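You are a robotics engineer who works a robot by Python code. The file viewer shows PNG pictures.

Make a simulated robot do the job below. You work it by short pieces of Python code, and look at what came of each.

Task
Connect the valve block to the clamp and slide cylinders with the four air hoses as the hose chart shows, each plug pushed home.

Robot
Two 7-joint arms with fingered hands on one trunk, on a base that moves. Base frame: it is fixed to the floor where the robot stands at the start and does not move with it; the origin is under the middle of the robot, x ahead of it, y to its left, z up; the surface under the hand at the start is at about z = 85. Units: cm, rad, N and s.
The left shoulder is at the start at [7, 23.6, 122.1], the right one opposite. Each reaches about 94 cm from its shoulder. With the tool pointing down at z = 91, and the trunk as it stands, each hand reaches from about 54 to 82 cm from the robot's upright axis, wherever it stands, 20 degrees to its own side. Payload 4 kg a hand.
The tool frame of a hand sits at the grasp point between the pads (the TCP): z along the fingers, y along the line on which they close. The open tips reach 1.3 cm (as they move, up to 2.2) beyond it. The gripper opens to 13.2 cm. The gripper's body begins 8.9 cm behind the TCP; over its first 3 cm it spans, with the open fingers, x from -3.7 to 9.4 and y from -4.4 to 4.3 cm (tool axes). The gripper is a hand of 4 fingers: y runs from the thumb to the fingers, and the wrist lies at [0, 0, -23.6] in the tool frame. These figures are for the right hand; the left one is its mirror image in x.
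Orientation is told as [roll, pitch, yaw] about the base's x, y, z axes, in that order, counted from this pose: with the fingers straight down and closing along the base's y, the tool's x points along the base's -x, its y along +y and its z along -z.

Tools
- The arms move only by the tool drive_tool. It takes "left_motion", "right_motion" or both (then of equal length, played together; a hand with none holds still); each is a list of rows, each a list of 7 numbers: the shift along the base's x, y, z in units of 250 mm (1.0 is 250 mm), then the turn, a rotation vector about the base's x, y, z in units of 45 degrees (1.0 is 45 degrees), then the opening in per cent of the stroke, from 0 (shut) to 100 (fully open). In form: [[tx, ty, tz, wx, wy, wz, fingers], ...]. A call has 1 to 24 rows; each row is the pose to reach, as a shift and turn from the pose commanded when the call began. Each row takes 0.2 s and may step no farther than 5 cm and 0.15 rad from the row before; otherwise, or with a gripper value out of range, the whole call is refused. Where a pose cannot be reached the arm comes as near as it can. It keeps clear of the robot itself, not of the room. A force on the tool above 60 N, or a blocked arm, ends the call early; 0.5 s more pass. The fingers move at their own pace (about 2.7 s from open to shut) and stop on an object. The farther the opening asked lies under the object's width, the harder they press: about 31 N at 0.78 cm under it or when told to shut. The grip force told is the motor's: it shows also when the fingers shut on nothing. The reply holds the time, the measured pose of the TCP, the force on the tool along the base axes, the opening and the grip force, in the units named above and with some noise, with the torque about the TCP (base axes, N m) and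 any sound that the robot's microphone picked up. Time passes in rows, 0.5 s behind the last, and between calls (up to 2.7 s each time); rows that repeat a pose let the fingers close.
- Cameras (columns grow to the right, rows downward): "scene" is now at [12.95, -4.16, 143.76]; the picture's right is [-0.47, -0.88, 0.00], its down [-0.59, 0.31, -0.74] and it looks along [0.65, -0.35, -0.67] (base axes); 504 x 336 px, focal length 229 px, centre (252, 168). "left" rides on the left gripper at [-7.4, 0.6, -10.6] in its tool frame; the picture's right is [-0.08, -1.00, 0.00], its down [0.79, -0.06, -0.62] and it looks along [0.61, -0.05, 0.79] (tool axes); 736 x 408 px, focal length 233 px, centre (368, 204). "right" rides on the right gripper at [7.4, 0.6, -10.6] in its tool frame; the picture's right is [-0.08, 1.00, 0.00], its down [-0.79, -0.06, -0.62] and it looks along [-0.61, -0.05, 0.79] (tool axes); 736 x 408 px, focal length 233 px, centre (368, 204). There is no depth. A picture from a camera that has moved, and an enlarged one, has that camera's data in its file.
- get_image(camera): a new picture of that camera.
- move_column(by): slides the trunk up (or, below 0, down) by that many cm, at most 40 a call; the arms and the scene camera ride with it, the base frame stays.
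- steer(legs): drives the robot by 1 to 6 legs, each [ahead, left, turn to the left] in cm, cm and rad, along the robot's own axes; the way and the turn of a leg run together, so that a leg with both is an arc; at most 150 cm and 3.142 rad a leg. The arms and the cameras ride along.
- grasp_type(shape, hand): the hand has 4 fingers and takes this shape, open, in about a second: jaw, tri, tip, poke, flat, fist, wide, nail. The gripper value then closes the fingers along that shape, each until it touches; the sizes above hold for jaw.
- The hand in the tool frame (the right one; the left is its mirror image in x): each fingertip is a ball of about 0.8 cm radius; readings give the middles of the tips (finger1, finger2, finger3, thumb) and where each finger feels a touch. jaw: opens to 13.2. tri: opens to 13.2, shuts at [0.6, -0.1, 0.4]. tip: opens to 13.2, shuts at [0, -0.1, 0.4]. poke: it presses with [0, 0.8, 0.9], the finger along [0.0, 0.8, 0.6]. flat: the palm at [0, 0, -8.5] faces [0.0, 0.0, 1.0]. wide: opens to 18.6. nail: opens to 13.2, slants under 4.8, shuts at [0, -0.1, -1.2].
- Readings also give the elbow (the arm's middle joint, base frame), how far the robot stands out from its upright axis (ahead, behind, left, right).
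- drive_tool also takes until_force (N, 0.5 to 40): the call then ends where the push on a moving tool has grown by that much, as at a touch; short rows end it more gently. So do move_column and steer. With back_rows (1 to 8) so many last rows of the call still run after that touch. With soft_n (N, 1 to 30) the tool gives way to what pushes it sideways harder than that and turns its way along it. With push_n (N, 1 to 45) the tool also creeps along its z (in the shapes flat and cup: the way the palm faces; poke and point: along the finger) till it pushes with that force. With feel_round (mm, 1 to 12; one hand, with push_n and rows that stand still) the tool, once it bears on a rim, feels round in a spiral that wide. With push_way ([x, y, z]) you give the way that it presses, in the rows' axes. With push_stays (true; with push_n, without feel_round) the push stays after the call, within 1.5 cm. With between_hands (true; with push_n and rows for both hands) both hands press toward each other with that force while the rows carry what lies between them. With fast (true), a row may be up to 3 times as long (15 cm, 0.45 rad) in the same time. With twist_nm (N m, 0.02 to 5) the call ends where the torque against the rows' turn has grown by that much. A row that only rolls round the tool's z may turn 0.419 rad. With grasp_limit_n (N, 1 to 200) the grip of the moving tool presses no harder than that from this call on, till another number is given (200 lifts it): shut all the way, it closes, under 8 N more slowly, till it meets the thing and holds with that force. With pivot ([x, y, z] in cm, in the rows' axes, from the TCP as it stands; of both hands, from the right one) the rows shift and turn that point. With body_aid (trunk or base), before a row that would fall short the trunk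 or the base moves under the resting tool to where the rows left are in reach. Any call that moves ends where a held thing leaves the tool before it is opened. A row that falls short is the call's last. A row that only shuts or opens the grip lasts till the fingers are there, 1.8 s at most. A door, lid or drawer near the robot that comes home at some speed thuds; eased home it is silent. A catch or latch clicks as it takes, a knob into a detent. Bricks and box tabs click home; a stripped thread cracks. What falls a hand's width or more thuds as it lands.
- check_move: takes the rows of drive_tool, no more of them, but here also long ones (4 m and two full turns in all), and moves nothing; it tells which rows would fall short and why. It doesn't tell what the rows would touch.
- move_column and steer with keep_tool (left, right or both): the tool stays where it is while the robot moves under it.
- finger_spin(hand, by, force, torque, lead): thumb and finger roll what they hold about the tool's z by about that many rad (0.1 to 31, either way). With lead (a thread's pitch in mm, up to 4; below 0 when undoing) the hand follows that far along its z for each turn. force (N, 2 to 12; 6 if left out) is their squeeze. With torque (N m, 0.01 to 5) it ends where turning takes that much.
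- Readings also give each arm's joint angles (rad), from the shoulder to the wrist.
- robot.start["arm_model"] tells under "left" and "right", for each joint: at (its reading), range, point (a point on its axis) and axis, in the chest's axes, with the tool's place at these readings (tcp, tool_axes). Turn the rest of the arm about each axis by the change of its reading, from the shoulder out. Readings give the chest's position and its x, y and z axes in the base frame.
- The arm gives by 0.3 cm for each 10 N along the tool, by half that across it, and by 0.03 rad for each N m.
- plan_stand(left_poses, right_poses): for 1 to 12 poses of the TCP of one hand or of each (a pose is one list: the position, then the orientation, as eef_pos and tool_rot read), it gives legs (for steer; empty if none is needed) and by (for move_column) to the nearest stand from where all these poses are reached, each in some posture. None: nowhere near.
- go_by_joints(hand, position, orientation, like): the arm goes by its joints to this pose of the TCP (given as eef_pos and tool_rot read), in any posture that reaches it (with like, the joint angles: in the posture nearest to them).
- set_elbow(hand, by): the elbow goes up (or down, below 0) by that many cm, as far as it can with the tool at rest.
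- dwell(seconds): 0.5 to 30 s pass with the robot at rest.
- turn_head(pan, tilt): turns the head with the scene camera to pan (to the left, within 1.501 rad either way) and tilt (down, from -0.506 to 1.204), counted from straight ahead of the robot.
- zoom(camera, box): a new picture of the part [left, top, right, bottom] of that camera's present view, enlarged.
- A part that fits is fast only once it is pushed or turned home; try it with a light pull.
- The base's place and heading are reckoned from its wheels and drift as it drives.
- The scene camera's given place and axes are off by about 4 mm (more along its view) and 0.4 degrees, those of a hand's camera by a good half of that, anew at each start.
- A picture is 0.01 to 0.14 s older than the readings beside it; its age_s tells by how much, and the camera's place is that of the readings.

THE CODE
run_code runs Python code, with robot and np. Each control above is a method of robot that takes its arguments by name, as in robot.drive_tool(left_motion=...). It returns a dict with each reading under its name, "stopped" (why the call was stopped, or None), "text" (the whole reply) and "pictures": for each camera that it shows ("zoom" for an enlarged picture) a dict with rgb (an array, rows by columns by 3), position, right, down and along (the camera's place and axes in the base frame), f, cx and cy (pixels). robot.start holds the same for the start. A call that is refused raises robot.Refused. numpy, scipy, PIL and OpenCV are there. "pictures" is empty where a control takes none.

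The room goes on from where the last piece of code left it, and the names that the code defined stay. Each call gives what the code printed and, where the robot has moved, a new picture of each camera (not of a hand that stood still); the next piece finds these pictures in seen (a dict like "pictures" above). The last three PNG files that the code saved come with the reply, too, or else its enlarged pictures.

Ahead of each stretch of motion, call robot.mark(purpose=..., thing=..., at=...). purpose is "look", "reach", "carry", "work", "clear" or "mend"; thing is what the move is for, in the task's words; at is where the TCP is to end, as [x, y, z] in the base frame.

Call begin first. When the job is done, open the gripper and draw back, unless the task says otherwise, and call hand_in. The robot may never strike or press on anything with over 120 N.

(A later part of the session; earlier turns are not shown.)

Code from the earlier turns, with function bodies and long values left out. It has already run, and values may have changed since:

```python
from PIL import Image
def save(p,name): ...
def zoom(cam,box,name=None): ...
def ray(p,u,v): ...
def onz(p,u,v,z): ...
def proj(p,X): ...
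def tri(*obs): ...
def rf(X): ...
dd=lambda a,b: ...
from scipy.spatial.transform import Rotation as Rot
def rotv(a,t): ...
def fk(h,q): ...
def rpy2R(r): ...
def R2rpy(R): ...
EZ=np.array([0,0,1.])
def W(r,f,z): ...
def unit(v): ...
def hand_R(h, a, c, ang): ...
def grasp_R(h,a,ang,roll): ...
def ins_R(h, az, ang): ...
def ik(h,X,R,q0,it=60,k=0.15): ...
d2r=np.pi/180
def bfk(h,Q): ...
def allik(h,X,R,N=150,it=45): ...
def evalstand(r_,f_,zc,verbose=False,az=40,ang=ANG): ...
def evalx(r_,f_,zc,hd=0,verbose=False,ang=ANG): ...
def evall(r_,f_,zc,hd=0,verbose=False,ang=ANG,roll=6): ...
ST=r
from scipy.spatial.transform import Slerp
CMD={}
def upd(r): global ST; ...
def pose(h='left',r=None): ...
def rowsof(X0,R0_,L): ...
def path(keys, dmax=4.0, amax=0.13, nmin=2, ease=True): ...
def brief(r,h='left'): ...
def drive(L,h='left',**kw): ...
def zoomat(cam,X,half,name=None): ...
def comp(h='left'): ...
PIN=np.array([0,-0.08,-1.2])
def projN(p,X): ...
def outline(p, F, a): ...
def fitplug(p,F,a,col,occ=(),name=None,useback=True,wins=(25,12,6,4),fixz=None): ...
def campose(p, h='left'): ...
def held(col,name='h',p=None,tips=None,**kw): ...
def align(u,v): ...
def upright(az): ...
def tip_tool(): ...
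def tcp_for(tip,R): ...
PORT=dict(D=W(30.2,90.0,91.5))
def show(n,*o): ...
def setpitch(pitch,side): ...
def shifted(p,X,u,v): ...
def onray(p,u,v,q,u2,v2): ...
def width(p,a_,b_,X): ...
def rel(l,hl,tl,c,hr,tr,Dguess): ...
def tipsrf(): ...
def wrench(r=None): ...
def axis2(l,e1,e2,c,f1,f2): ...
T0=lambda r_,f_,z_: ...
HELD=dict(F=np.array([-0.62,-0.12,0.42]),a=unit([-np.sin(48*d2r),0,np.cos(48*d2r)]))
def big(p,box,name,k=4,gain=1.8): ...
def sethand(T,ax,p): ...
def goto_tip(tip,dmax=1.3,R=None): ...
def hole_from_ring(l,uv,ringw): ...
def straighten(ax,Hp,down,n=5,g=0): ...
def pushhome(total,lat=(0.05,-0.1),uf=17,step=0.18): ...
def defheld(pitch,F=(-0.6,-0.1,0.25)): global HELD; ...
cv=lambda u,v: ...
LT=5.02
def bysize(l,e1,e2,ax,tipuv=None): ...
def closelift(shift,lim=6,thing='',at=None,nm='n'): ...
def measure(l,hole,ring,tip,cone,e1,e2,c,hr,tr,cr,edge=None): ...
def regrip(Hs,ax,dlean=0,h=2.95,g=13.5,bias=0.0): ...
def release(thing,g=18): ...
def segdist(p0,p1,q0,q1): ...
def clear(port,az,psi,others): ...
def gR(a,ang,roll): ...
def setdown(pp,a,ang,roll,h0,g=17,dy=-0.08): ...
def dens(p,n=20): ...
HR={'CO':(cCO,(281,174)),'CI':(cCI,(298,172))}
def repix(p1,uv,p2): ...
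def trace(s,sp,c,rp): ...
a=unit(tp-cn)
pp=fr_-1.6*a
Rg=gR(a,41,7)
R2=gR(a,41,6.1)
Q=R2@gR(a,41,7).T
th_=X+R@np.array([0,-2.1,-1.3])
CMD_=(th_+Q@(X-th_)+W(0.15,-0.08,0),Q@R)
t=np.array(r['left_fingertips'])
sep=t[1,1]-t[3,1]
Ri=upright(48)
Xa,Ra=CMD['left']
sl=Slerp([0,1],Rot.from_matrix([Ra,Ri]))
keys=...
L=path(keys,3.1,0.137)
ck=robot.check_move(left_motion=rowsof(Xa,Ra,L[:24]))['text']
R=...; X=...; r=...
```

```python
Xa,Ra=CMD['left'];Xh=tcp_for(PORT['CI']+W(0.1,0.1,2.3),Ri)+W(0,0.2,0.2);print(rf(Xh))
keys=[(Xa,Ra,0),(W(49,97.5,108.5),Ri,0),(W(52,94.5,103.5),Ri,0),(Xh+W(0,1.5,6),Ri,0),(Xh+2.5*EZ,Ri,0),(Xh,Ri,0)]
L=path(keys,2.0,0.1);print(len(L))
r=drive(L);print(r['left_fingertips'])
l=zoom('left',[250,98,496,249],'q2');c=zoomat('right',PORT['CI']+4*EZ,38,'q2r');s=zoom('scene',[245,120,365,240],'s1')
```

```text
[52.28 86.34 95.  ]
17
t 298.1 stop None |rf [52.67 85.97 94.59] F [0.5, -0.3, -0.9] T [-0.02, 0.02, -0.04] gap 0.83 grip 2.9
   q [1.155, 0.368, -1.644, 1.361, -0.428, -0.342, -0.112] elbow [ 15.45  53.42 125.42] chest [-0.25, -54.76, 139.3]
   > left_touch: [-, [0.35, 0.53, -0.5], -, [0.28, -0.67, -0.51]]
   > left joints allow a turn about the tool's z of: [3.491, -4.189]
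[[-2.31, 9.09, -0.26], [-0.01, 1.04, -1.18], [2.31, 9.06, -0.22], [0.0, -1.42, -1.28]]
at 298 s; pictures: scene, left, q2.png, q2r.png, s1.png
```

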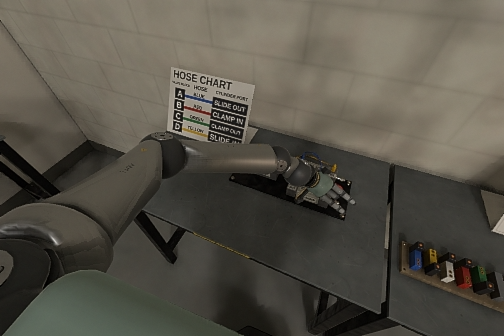

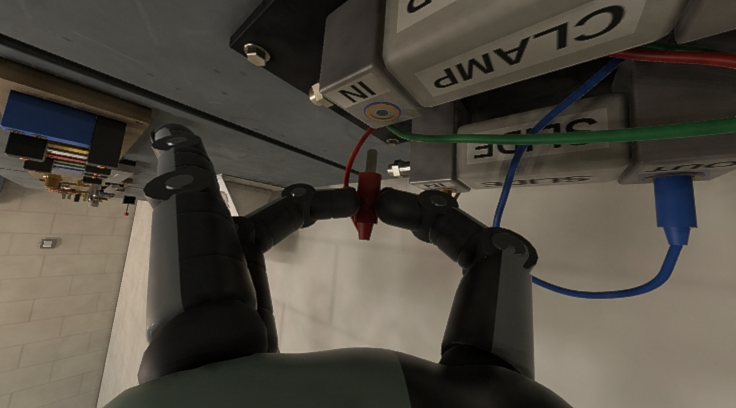

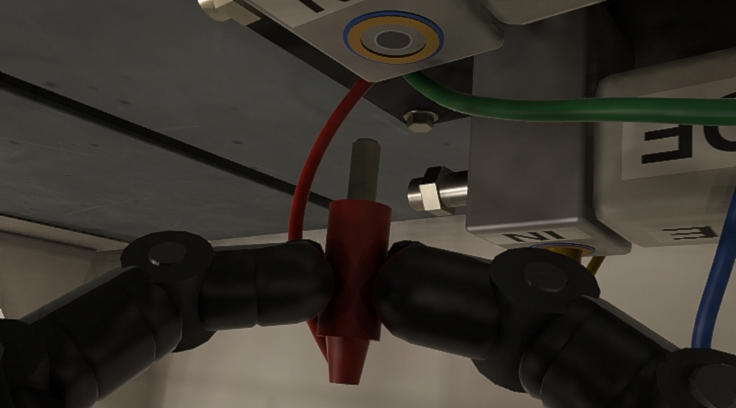

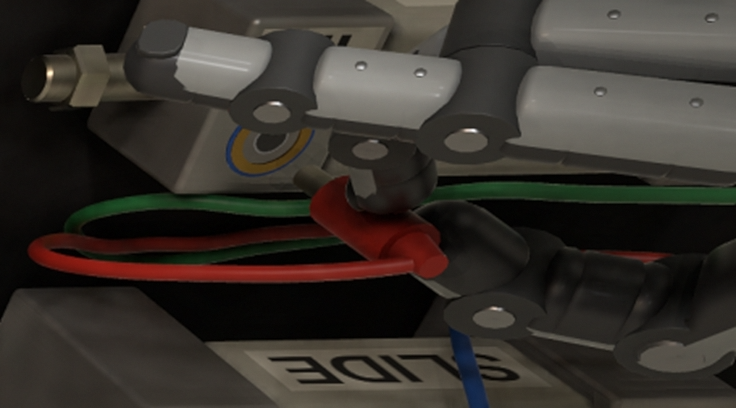

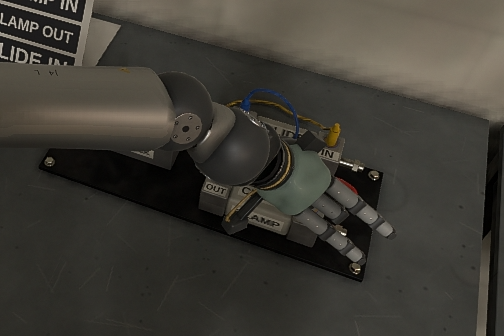

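```python
hr=repix(*HR['CI'],c);print(hr)
Hs,T,ax=measure(l,(393,39.5),((343,35),(444,43)),(366.5,143),(344.5,383),(330,202),(391,206),c,hr,(304,175),(432,264))
print(rf(comp()))
```

```text
(269.07487127395007, 139.96159585274438)
up axis rfz [0.018, -0.008, 1.0] tilt 1.1373248769734885
pitch 45.3 side -2.1
hole [52.11 85.94 90.37]
by size [0.71 0.27 2.02]
by right [ 0.47 -0.04  2.17] [-0.13 -0.28]
[-0.39  0.37  0.41]
at 298 s; pictures: none, as the robot has not moved
```

```python
sethand(T+W(-0.05,-0.06,0),ax,l)
r=drive(goto_tip(Hs+0.5*EZ,1.0))
p=robot.get_image(camera='left')['pictures']['left'];u,v=proj(p,Hs);print(u,v)
l=zoom('left',[u-100,v-16,u+100,v+108],'q2');c=zoomat('right',PORT['CI']+3*EZ,32,'q2r');hr=repix(*HR['CI'],c);print(hr)
```

```text
t 299.1 stop None |rf [51.89 86.1  93.32] F [0.0, -0.3, -0.5] T [0.01, 0.01, -0.01] gap 0.83 grip 3.2
   q [1.131, 0.377, -1.646, 1.333, -0.398, -0.3, -0.133] elbow [ 15.31  53.02 124.77] chest [-0.25, -54.75, 139.3]
   > left_touch: [-, [0.3, 0.46, -0.51], -, [0.35, -0.73, -0.45]]
   > left joints allow a turn about the tool's z of: [3.491, -4.189]
368.10409942894074 138.8262813677998
(281.69200322252937, 149.92240358681568)
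at 299 s; pictures: scene, left, q2.png, q2r.png
```

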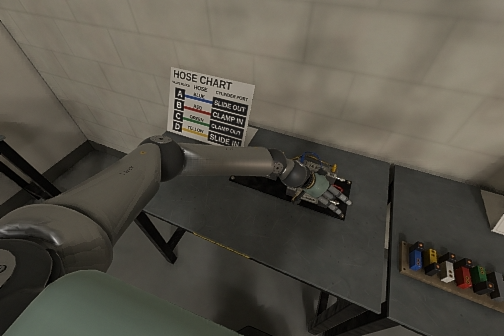

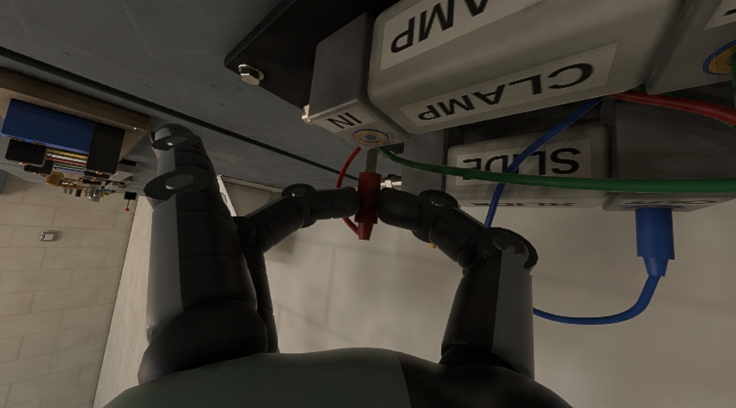

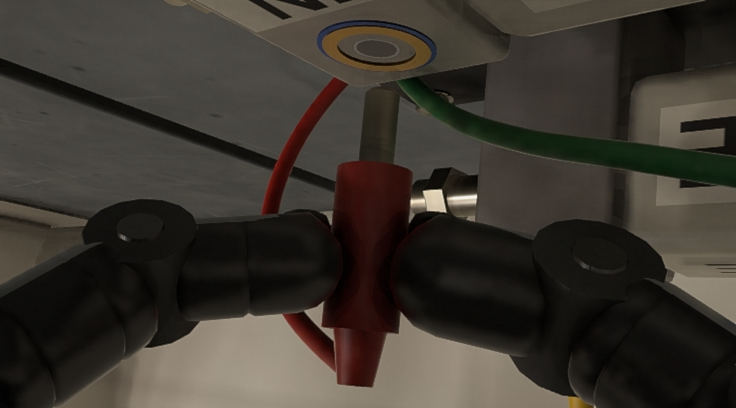

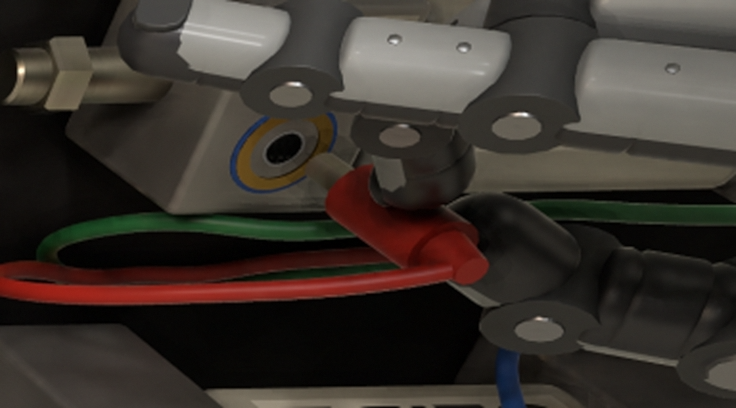

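```python
Hs,T,ax=measure(l,(376,48),((316,43),(437,52)),(382,92),(355,385),(337,165),(412,170),c,(283,149),(319,166),(470,268))
print(rf(comp()))
```

```text
up axis rfz [-0.004, -0.001, 1.0] tilt 0.21208600109575004
pitch 45.0 side -2.1
hole [51.97 85.97 90.3 ]
by size [-0.05  0.22  0.72]
by right [-0.24 -0.02  0.83] [-0.81 -1.7 ]
[-0.11  0.26  0.3 ]
at 299 s; pictures: none, as the robot has not moved
```

```python
X,R=CMD['left'];sh=W(0.13,0.0,0)
robot.mark(purpose='work',thing='red hose plug into CLAMP IN',at=(pose()[0]+sh-2.3*EZ).tolist())
r=drive([(X+sh-0.2*EZ,R,0),(X+sh-0.45*EZ,R,0)])
p=robot.get_image(camera='left')['pictures']['left'];u,v=proj(p,Hs);print(u,v)
l=zoom('left',[u-100,v-16,u+100,v+108],'q2');c=zoomat('right',PORT['CI']+3*EZ,32,'q2r');hr=repix(*HR['CI'],c);print(hr)
```

```text
t 299.9 stop None |rf [52.19 86.07 92.89] F [0.0, 0.1, -0.5] T [0.0, -0.01, 0.0] gap 0.83 grip 3.2
   q [1.127, 0.368, -1.649, 1.321, -0.393, -0.3, -0.138] elbow [ 15.54  53.18 124.43] chest [-0.25, -54.76, 139.3]
   > left_touch: [-, [0.23, 0.57, -0.63], -, [0.37, -0.73, -0.47]]
   > left joints allow a turn about the tool's z of: [3.491, -4.189]
375.99428240918036 143.2131129660949
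(281.69200322252937, 149.92240358681568)
at 300 s; pictures: scene, left, q2.png, q2r.png
```

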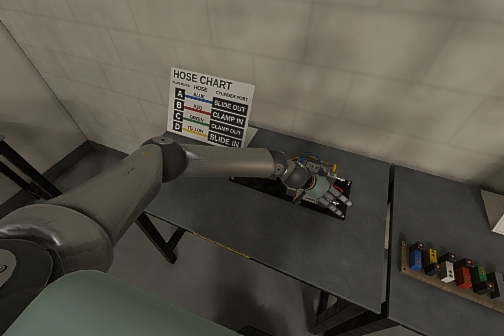

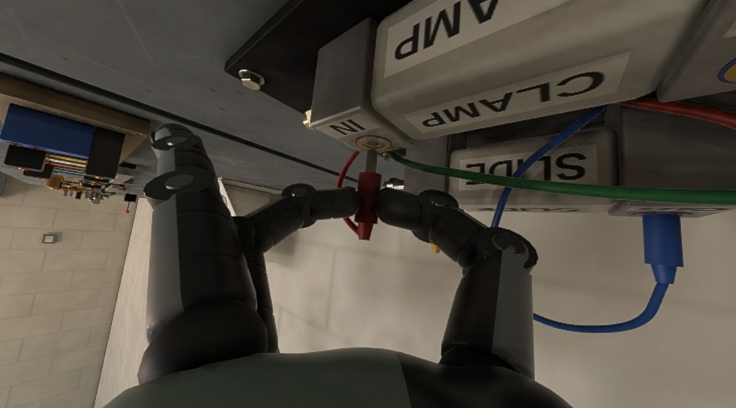

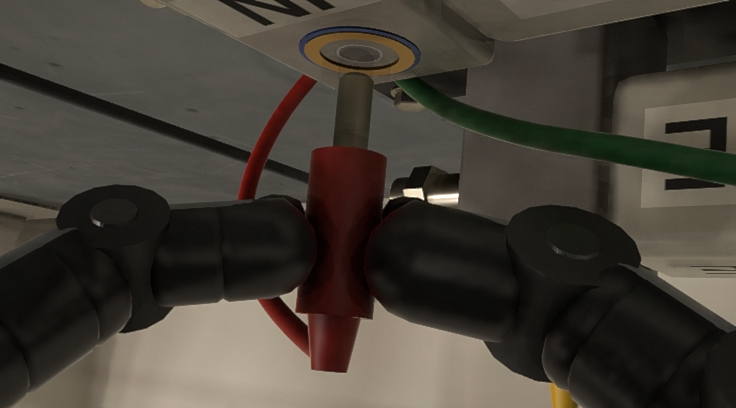

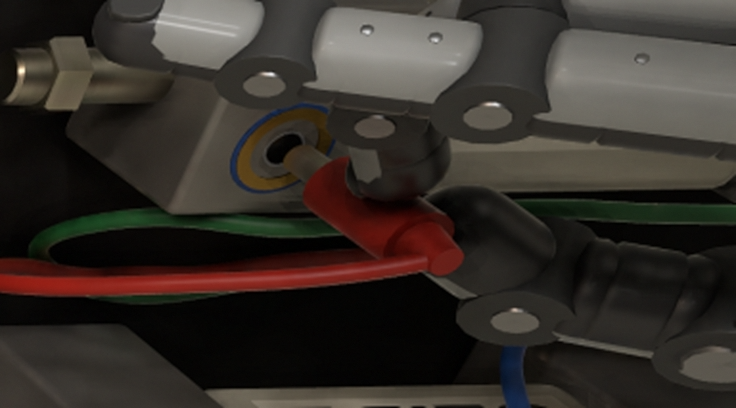

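```python
Hs,T,ax=measure(l,(359,52),((299,47),(421,55)),(356,77),(329,371),(312,150),(387,155),c,(283,149),(297,159),(446,258))
X,R=CMD['left']
r=drive([(X-dz*EZ,R,0) for dz in (0.2,0.4,0.6,0.75,0.9,1.05)],until_force=2.5);wrench();print(r['left_fingertips'])
p=robot.get_image(camera='left')['pictures']['left'];u,v=proj(p,Hs);print(u,v)
l=zoom('left',[u-100,v-20,u+100,v+104],'q2');c=zoomat('right',PORT['CI']+3*EZ,32,'q2r')
```

```text
up axis rfz [-0.006, -0.007, 1.0] tilt 0.5230169325135786
pitch 44.6 side -2.1
hole [52.2  86.01 90.24]
by size [0.14 0.16 0.37]
by right [ 0.   -0.02  0.45] [-0.98 -2.03]
t 301.5 stop None |rf [52.03 86.03 91.84] F [-0.3, 0.1, 1.0] T [-0.02, 0.01, 0.01] gap 0.84 grip 3.7
   q [1.11, 0.358, -1.656, 1.295, -0.374, -0.29, -0.154] elbow [ 15.92  52.78 124.3 ] chest [-0.27, -54.75, 139.3]
   > left_touch: [-, [0.43, 0.52, -0.46], -, [0.38, -0.67, -0.55]]
   > left joints allow a turn about the tool's z of: [3.491, -4.189]
   F rfz [ 0.01 -0.32  1.  ] T at pinch [ 0.   -0.03  0.01] pinch [51.3  85.51 92.7 ]
[[-2.31, 9.09, -0.26], [-0.01, 1.04, -1.18], [2.31, 9.06, -0.22], [0.0, -1.42, -1.28]]
369.3005615159134 160.90506923631074
at 302 s; pictures: scene, left, q2.png, q2r.png
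```

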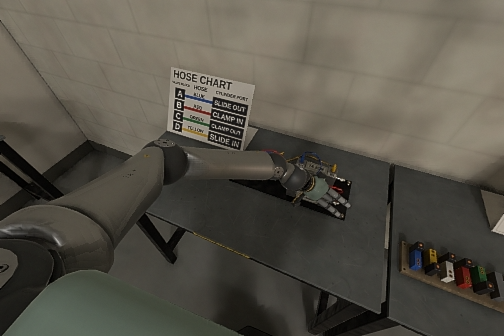

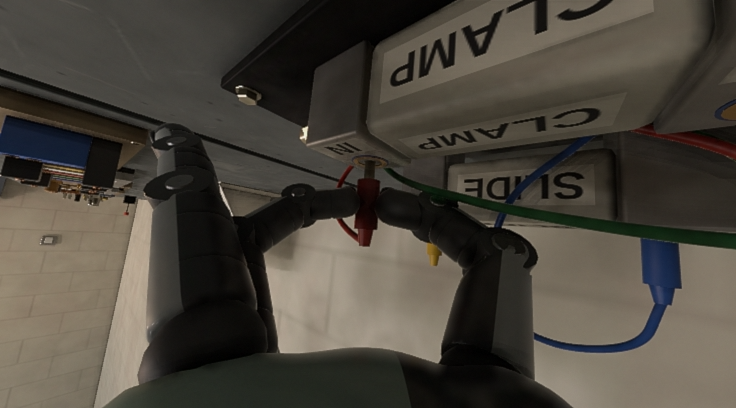

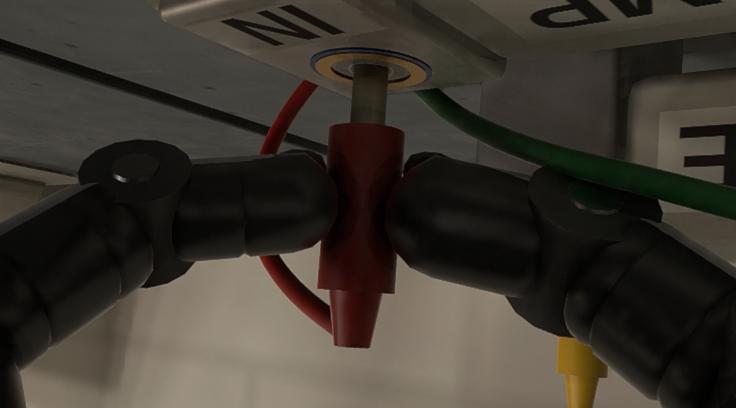

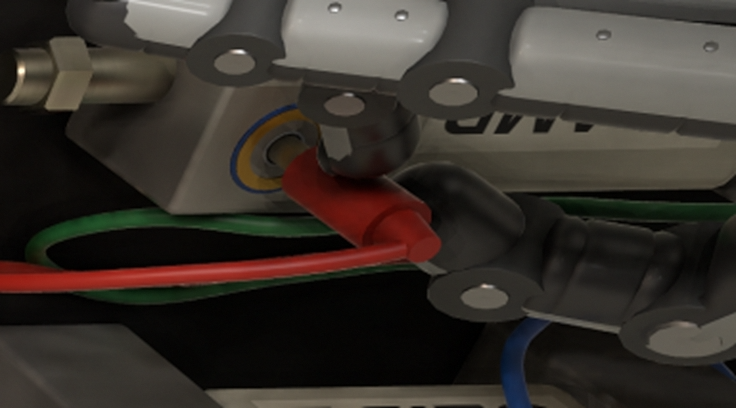

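```python
ax=axis2(l,(370.5,68),(352,347),c,(283,149),(424,246))
Hs=W(52.08,85.97,90.32)
L=regrip(Hs,ax,0,h=2.85,bias=-0.07)
r=drive(L);print(r['left_fingertips'])
p=robot.get_image(camera='left')['pictures']['left'];u,v=proj(p,Hs);print(u,v)
l=zoom('left',[u-100,v-20,u+100,v+104],'q2');c=zoomat('right',PORT['CI']+3*EZ,32,'q2r');wrench()
```

```text
up axis rfz [-0.022, 0.013, 1.0] tilt 1.4525011693888685
pinch move [0.63 0.47 0.47]
t 303.2 stop None |rf [52.7  86.62 92.43] F [-0.4, -0.8, 0.3] T [-0.02, 0.02, -0.01] gap 1.76 grip 0.0
   q [1.117, 0.339, -1.649, 1.276, -0.384, -0.288, -0.148] elbow [ 16.58  53.39 124.32] chest [-0.26, -54.77, 139.3]
   > left joints allow a turn about the tool's z of: [3.491, -4.014]
[[-2.24, 10.26, -1.21], [-0.03, 1.75, -1.07], [2.3, 10.18, -1.22], [0.03, -1.9, -1.18]]
375.5416649052578 150.25222744913705
   F rfz [ 0.89 -0.09  0.3 ] T at pinch [-0.01 -0.03 -0.02] pinch [52.1  86.09 93.22]
at 303 s; pictures: scene, left, q2.png, q2r.png
```

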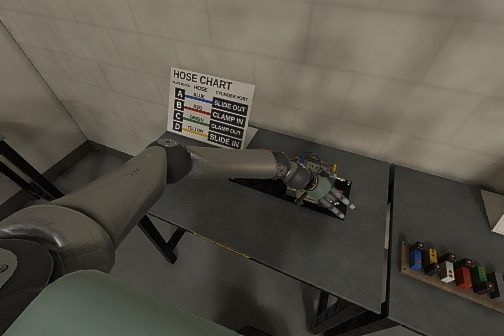

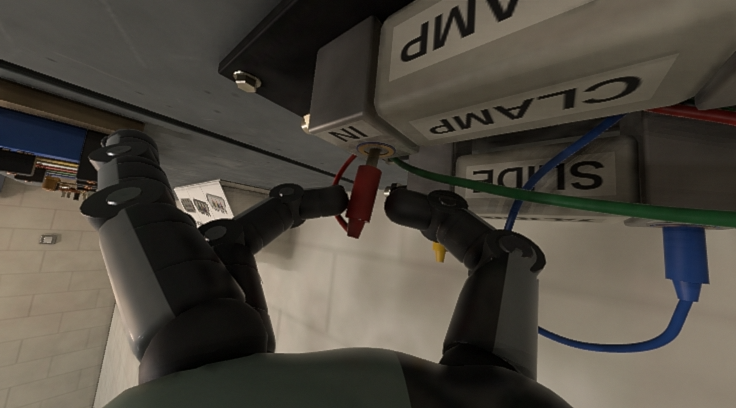

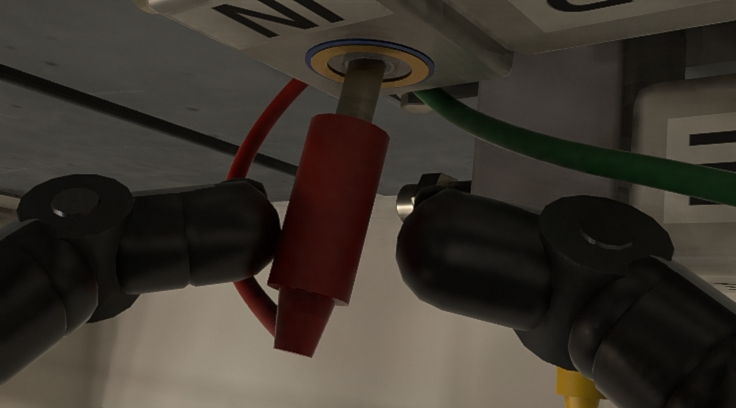

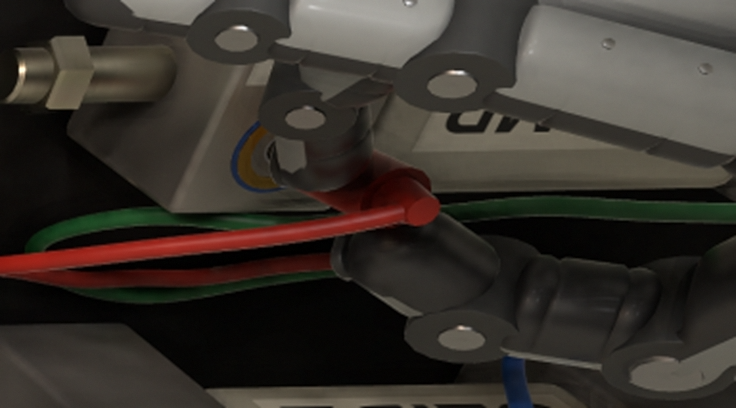

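```python
ax=axis2(l,(369,63),(294,353),c,(283,149),(422,208))
X,R=pose();hy=unit(R[:,1]*np.array([1,1,0]));aw=unit(R[:,2]*np.array([1,1,0]))
q=Hs+ax*2.9/ax[2];t=np.array(ST['left_fingertips']);m=X+R@((t[1]+t[3])/2)
print('lean y',np.degrees(ax@hy),'away',np.degrees(ax@aw),'plug - pinch: y',(q-m)@hy,'away',(q-m)@aw)
```

```text
up axis rfz [0.065, -0.163, 0.984] tilt 10.11024202347702
lean y 8.906972586841976 away -4.356300874345158 plug - pinch: y 0.5154329641264379 away -0.3244049124575918
at 303 s; pictures: none, as the robot has not moved
```

```python
X,R=CMD['left'];X=X-0.22*aw
r=drive([(X,R,13.5),(X,R,13.5),(X,R,0),(X,R,0)],grasp_limit_n=28);print(r['left_fingertips']);wrench()
p=robot.get_image(camera='left')['pictures']['left'];u,v=proj(p,Hs)
l=zoom('left',[u-100,v-20,u+100,v+104],'q2');c=zoomat('right',PORT['CI']+3*EZ,32,'q2r')
```

```text
t 305.3 stop None |rf [52.52 86.34 92.37] F [-0.2, -0.3, 1.2] T [0.01, 0.01, 0.01] gap 0.73 grip 12.3
   q [1.117, 0.344, -1.649, 1.283, -0.384, -0.29, -0.148] elbow [ 16.38  53.42 124.43] chest [-0.27, -54.75, 139.31]
   > left_touch: [-, [-0.06, 0.56, -1.31], -, [-0.22, -0.73, -1.45]]
   > left joints allow a turn about the tool's z of: [3.491, -4.189]
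[[-2.32, 8.88, -0.27], [0.0, 0.97, -1.25], [2.25, 8.87, -0.19], [0.0, -1.36, -1.32]]
   F rfz [0.08 0.41 0.23] T at pinch [-0.01  0.    0.01] pinch [51.75 85.8  93.27]
at 305 s; pictures: scene, left, q2.png, q2r.png
```

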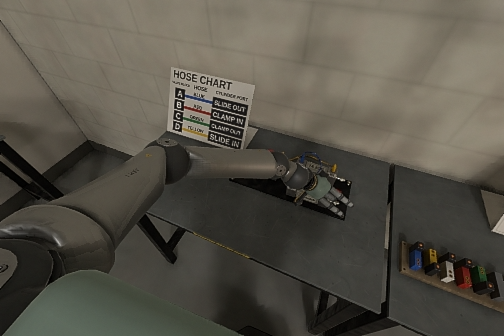

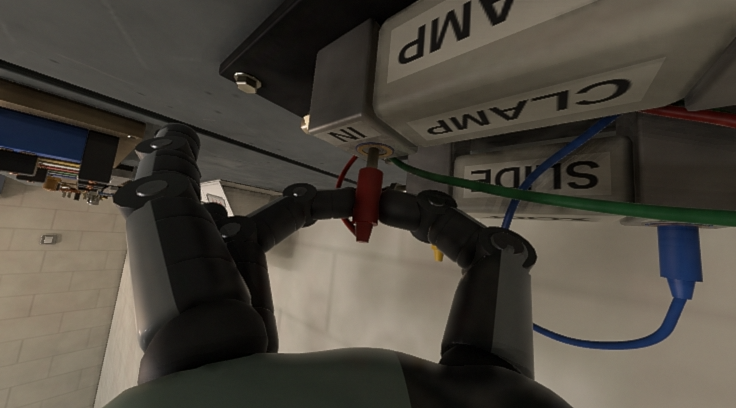

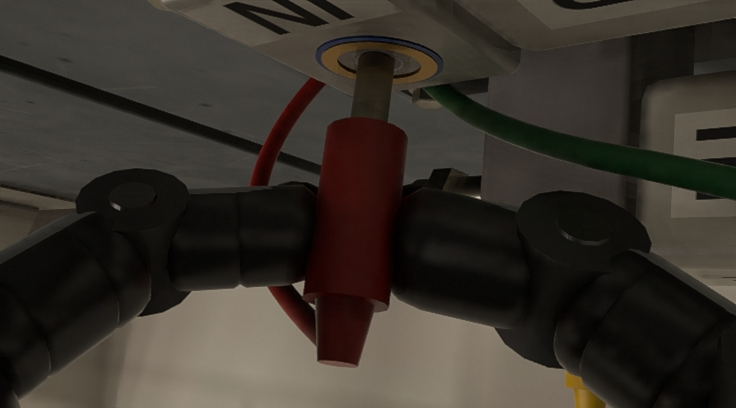

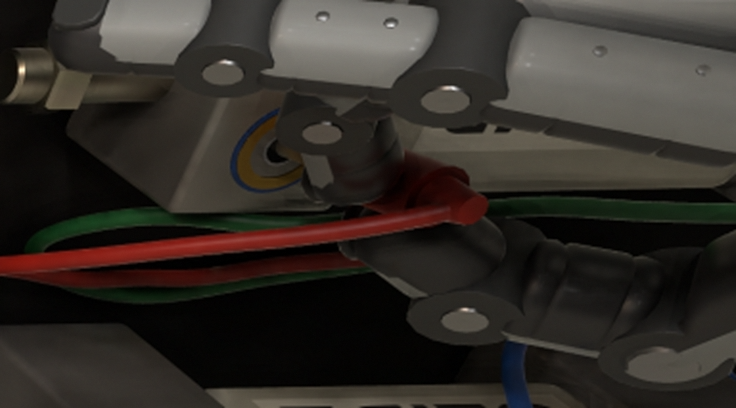

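```python
ax=axis2(l,(378,58),(338,362),c,(283,149),(469,207))
print('lean y',np.degrees(ax@hy),'away',np.degrees(ax@aw))
Hc=hole_from_ring(l,(379,58),np.hypot(127,11));print(rf(Hc))
# cone end by triangulation, in the left camera's frame
c2=shifted(c,Hc,283,149);K,e=tri((l,338,362),(c2,469,207));print(rf(K-Hc),e,np.linalg.norm(K-Hc),'depth of tip',LT-np.linalg.norm(K-Hc))
X,R=pose();print('pitch in hand',np.degrees(np.arctan2((R.T@ax)[0],-(R.T@ax)[2])))
```

```text
up axis rfz [-0.095, -0.18, 0.979] tilt 11.736632989700626
lean y 2.5449199617355305 away -11.277127323737817
[52.03 86.18 90.12]
[-0.41 -0.91  4.91] [0.05466460898022987, 0.0546646089802674] 5.009270237179699 depth of tip 0.010729762820300692
pitch in hand 33.53677650995379
at 305 s; pictures: none, as the robot has not moved
```

```python
L=straighten(ax*0.95+EZ*0.05,Hs-0.25*EZ,0.4,6) if False else straighten(unit(ax*0.95+EZ*0.05),Hs-0.25*EZ,0.4,6)
r=drive(L,until_force=8);wrench();print(r['left_fingertips'])
p=robot.get_image(camera='left')['pictures']['left'];u,v=proj(p,Hs)
l=zoom('left',[u-100,v-20,u+100,v+104],'q2');c=zoomat('right',PORT['CI']+3*EZ,32,'q2r')
```

```text
t 307.0 stop None |rf [52.68 86.69 91.88] F [-0.3, -1.3, 2.3] T [-0.01, 0.01, -0.01] gap 0.73 grip 22.6
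   q [1.187, 0.225, -1.618, 1.107, -0.654, -0.202, -0.054] elbow [ 20.1   55.32 126.53] chest [-0.28, -54.77, 139.31]
   > left_touch: [-, [-0.15, 0.55, -1.37], -, [-0.15, -0.73, -1.42]]
   > left joints allow a turn about the tool's z of: [3.665, -4.363]
   F rfz [1.32 0.18 2.3 ] T at pinch [ 0.   -0.04 -0.01] pinch [52.   86.32 92.92]
[[-2.31, 7.68, 0.4], [0.0, 0.97, -1.25], [2.28, 7.74, 0.38], [0.0, -1.36, -1.32]]
at 307 s; pictures: scene, left, q2.png, q2r.png
```

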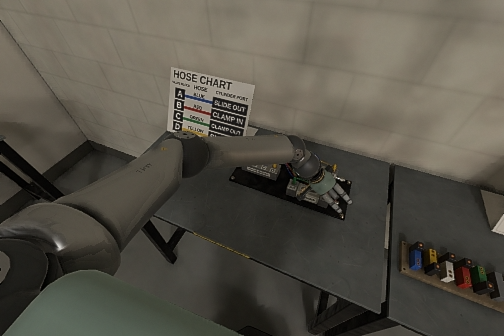

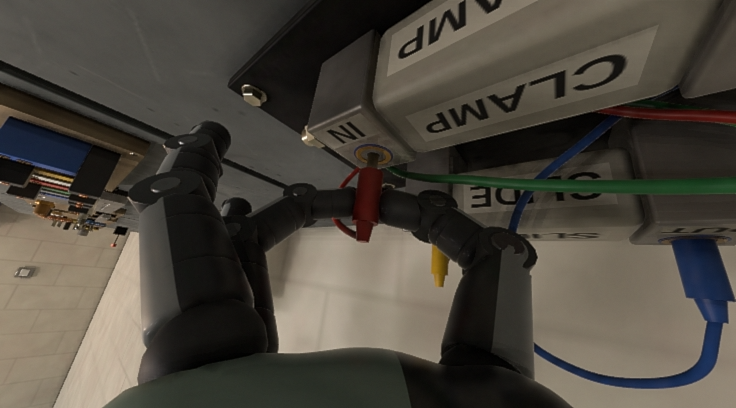

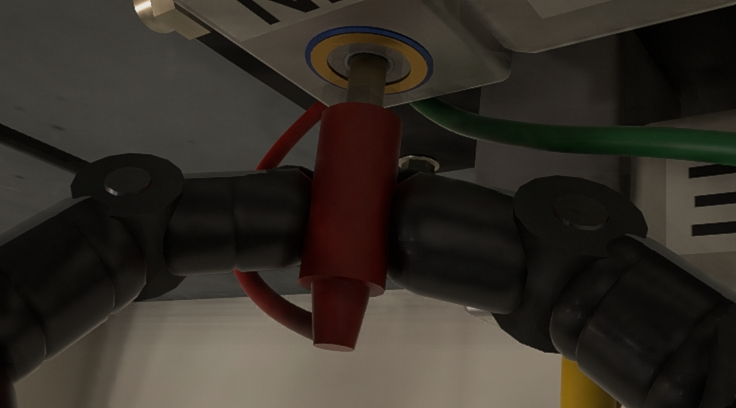

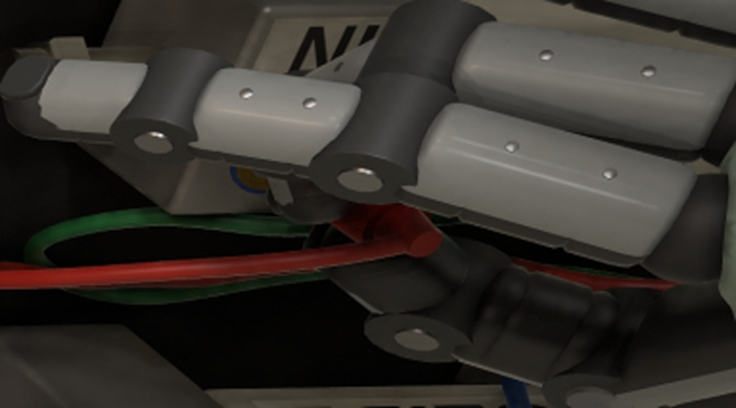

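```python
ax=axis2(l,(369,61),(334,346),c,(283,149),(426,243))
if np.degrees(np.arccos(ax[2]))<3:
    r=pushhome(1.9,lat=(-0.02,-0.1),uf=16)
    p=robot.get_image(camera='left')['pictures']['left'];u,v=proj(p,Hs)
    l=zoom('left',[u-100,v-28,u+100,v+96],'q2');c=zoomat('right',PORT['CI']+3*EZ,32,'q2r')
```

```text
up axis rfz [-0.013, -0.007, 1.0] tilt 0.8520585314695909
t 309.4 stop None |rf [52.81 87.15 90.59] F [3.1, -3.2, 11.6] T [0.11, 0.01, -0.01] gap 0.7 grip 28.0
   q [1.168, 0.209, -1.627, 1.068, -0.625, -0.192, -0.079] elbow [ 20.67  55.18 125.5 ] chest [-0.13, -54.67, 139.28]
   > left_touch: [-, [-0.16, 0.47, -1.43], -, [-0.24, -0.64, -1.36]]
   > left joints allow a turn about the tool's z of: [3.665, -4.363]
   > heard: snap
   F rfz [ 1.91  4.03 11.6 ] T at pinch [0.05 0.01 0.01] pinch [52.19 86.64 91.69]
[ 0.13  0.45 -1.29] [array([57.67, 80.85, 89.51]), array([53.08, 85.88, 91.74]), array([60.  , 83.8 , 92.15]), array([51.3 , 87.4 , 91.64])]
at 309 s; pictures: scene, left, q2.png, q2r.png
```

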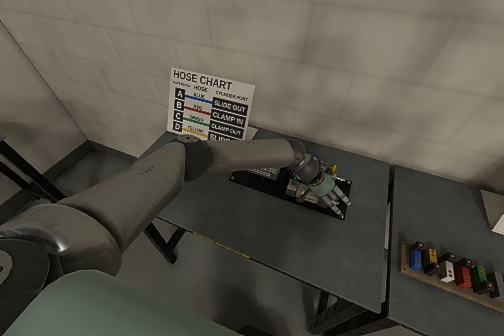

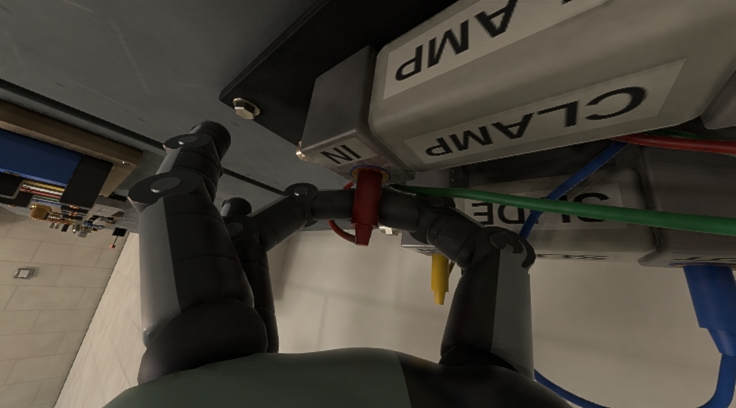

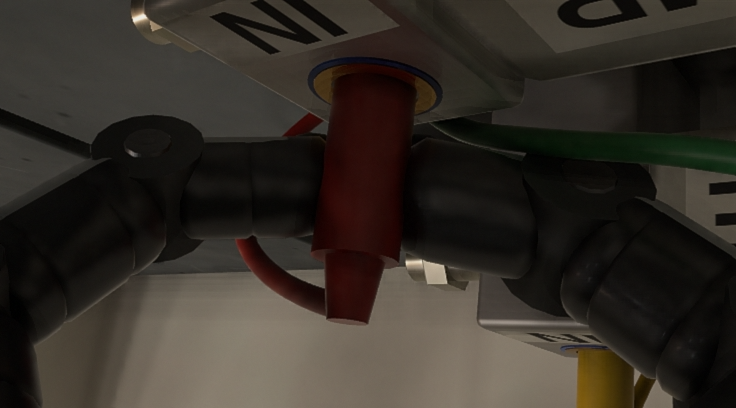

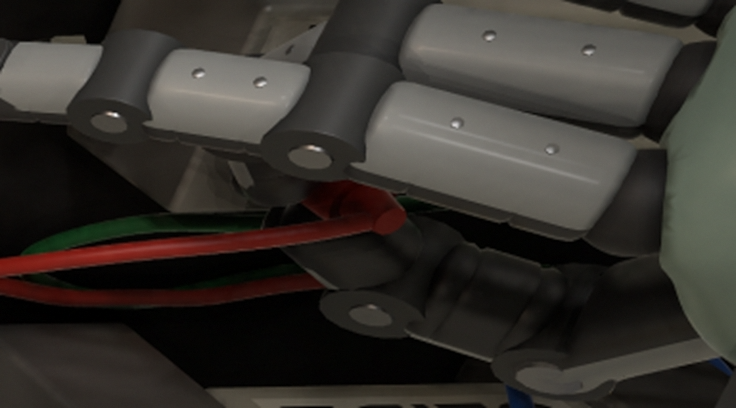

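```python
X,R=CMD['left'];Xm,_=pose();z=R[:,2];g=18;X1=Xm+W(-0.1,-0.3,0)
Xe=W(24,64,110);Re=hand_R('left',unit(W(0.45,0.89,0)),EZ,50*d2r) if False else R
robot.mark(purpose='clear',thing='red hose plug in CLAMP IN',at=Xe.tolist())
L=[(X1-0.05*EZ,R,0),(X1+0.05*EZ,R,g),(X1-0.7*z+0.9*EZ,R,g),(X1-2.2*z+2.3*EZ,R,g)]
L+=path([(X1-2.2*z+2.3*EZ,R,g),(X1-5*z+5*EZ,R,25),(W(40,73,107),R,65),(Xe,R,100)],3.6,0.12,ease=False)
L=L[:-1]+[((L[-2][0]+2*L[-1][0])/3,R,100),L[-1]]
ck=robot.check_move(left_motion=rowsof(X,R,L))['text'];print(len(L),ck)
if 'every row is in reach' in ck:
    r=drive(L)
    s=zoom('scene',[225,135,355,230],'s1');c=zoomat('right',W(36,91,92),120,'q2r')
```

```text
17 every row is in reach
left fingertips at the last pose, as now bent (base frame): [[43.6, -47.3, 108.7], [50.0, -44.7, 110.9], [45.6, -50.5, 111.3], [51.9, -43.6, 110.8]]
t 314.0 stop None |rf [ 23.92  63.72 109.71] F [-0.2, 0.2, 0.0] T [0.0, 0.02, 0.01] gap 13.1 grip 0.2
   q [1.408, 1.421, -1.531, 2.283, -0.885, -0.063, 0.056] elbow [ -7.1   29.57 137.99] chest [-0.25, -54.65, 139.26]
   > left joints allow a turn about the tool's z of: [2.967, -2.967]
at 314 s; pictures: scene, left, s1.png, q2r.png
```

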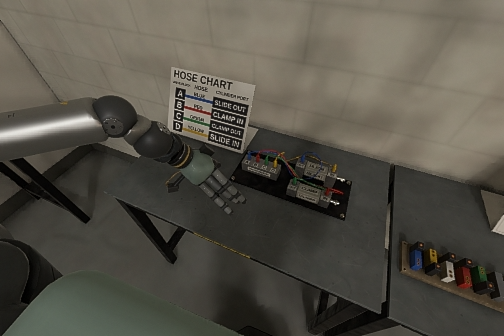

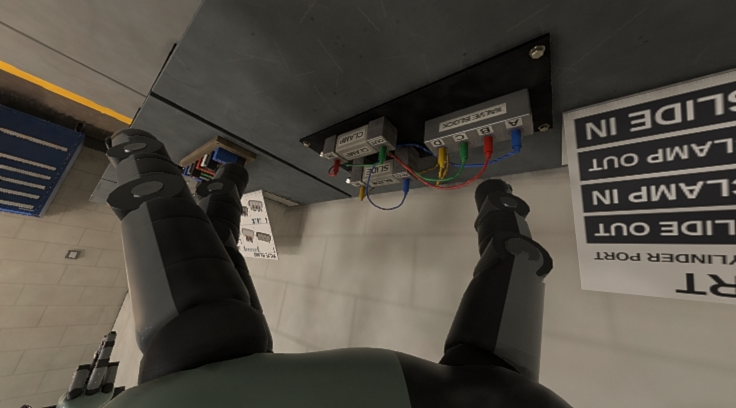

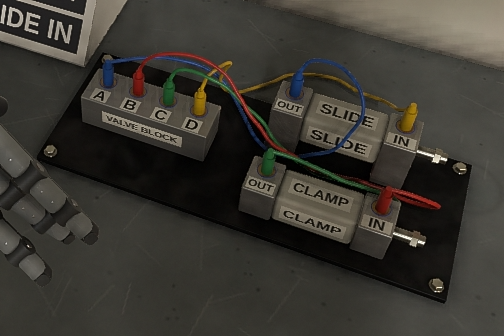

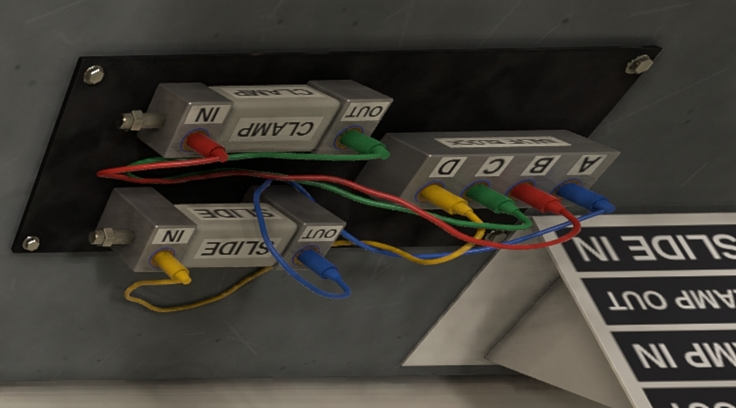

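```python
a1=zoom('left',[415,95,545,185]);a2=zoom('left',[315,120,435,215]);a3=zoom('scene',[160,62,265,160])
def up(p,gain=1.6,flip=True):
    im=Image.fromarray(p['rgb']).point(lambda v:min(255,int(v*gain)))
    return im.rotate(180) if flip else im
up(a1).save('f1.png');up(a2).save('f2.png');up(a3,1.3,False).save('f3.png')
```

```text
at 314 s; pictures: f1.png, f2.png, f3.png
```

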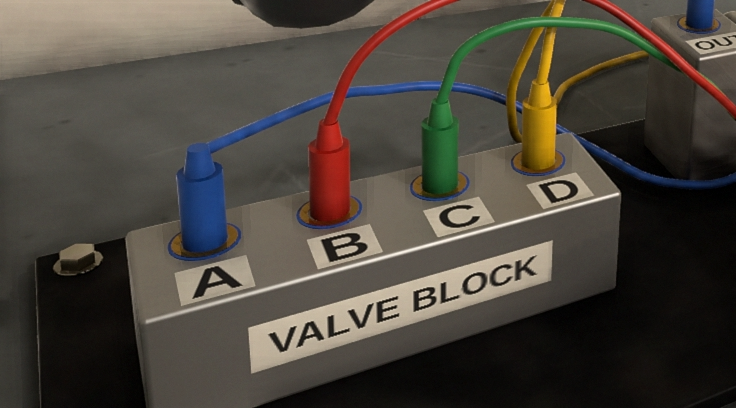

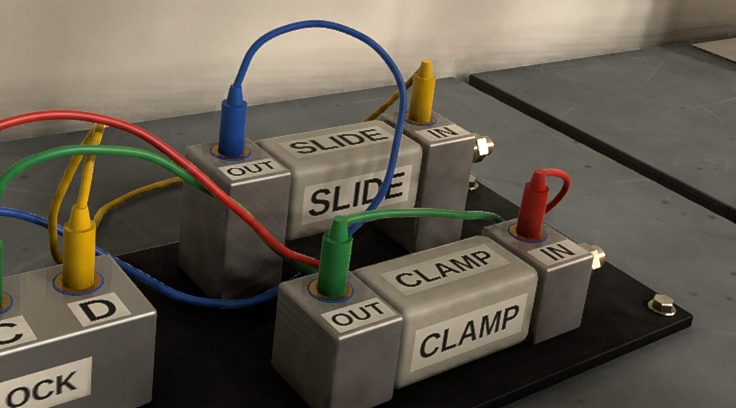

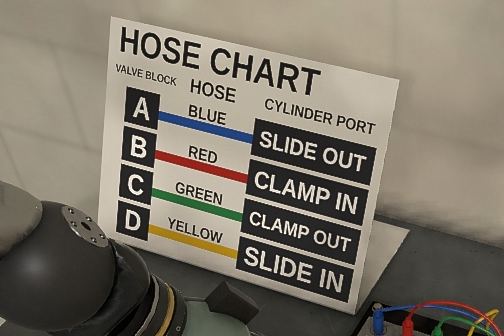

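```python
print({k:v for k,v in ST.items() if ('right' in k or 'left' in k) and any(w in k for w in ('grip','open','gap','touch','shape','eef_pos'))})
```

```text
{'left_eef_pos': [51.28, -44.75, 109.71], 'left_finger_gap': 13.1, 'left_gripper_force': 0.2, 'left_shape': 'nail', 'right_eef_pos': [30.32, -114.97, 134.5], 'right_finger_gap': 0.0, 'right_gripper_force': 0.3, 'right_shape': 'fist'}
at 314 s; pictures: none, as the robot has not moved
```

```python
robot.mark(purpose='clear',thing='right hand, opened at the end',at=ST['right_eef_pos'])
r=robot.grasp_type(shape='jaw',hand='right');upd(r);print(r['stopped'],r['right_finger_gap'],r['left_finger_gap'])
s=zoom('scene',[225,135,355,230],'s1')
```

```text
None 12.93 13.2
at 315 s; pictures: scene, right, s1.png
```

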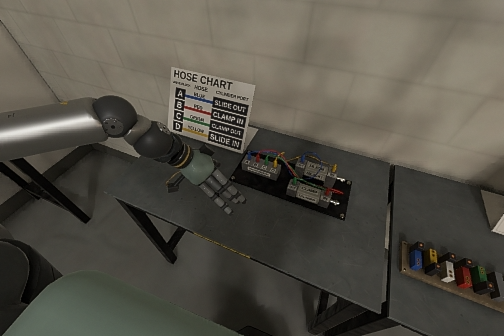

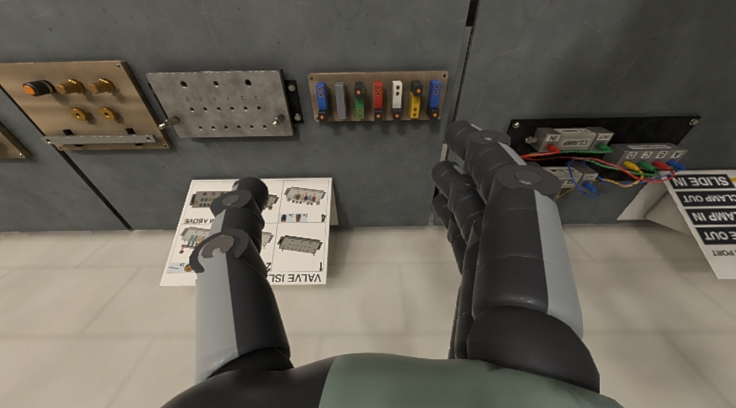

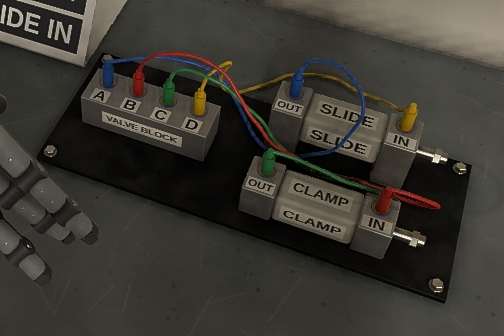

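Request:
hand_in()

```text
Handed in.
```

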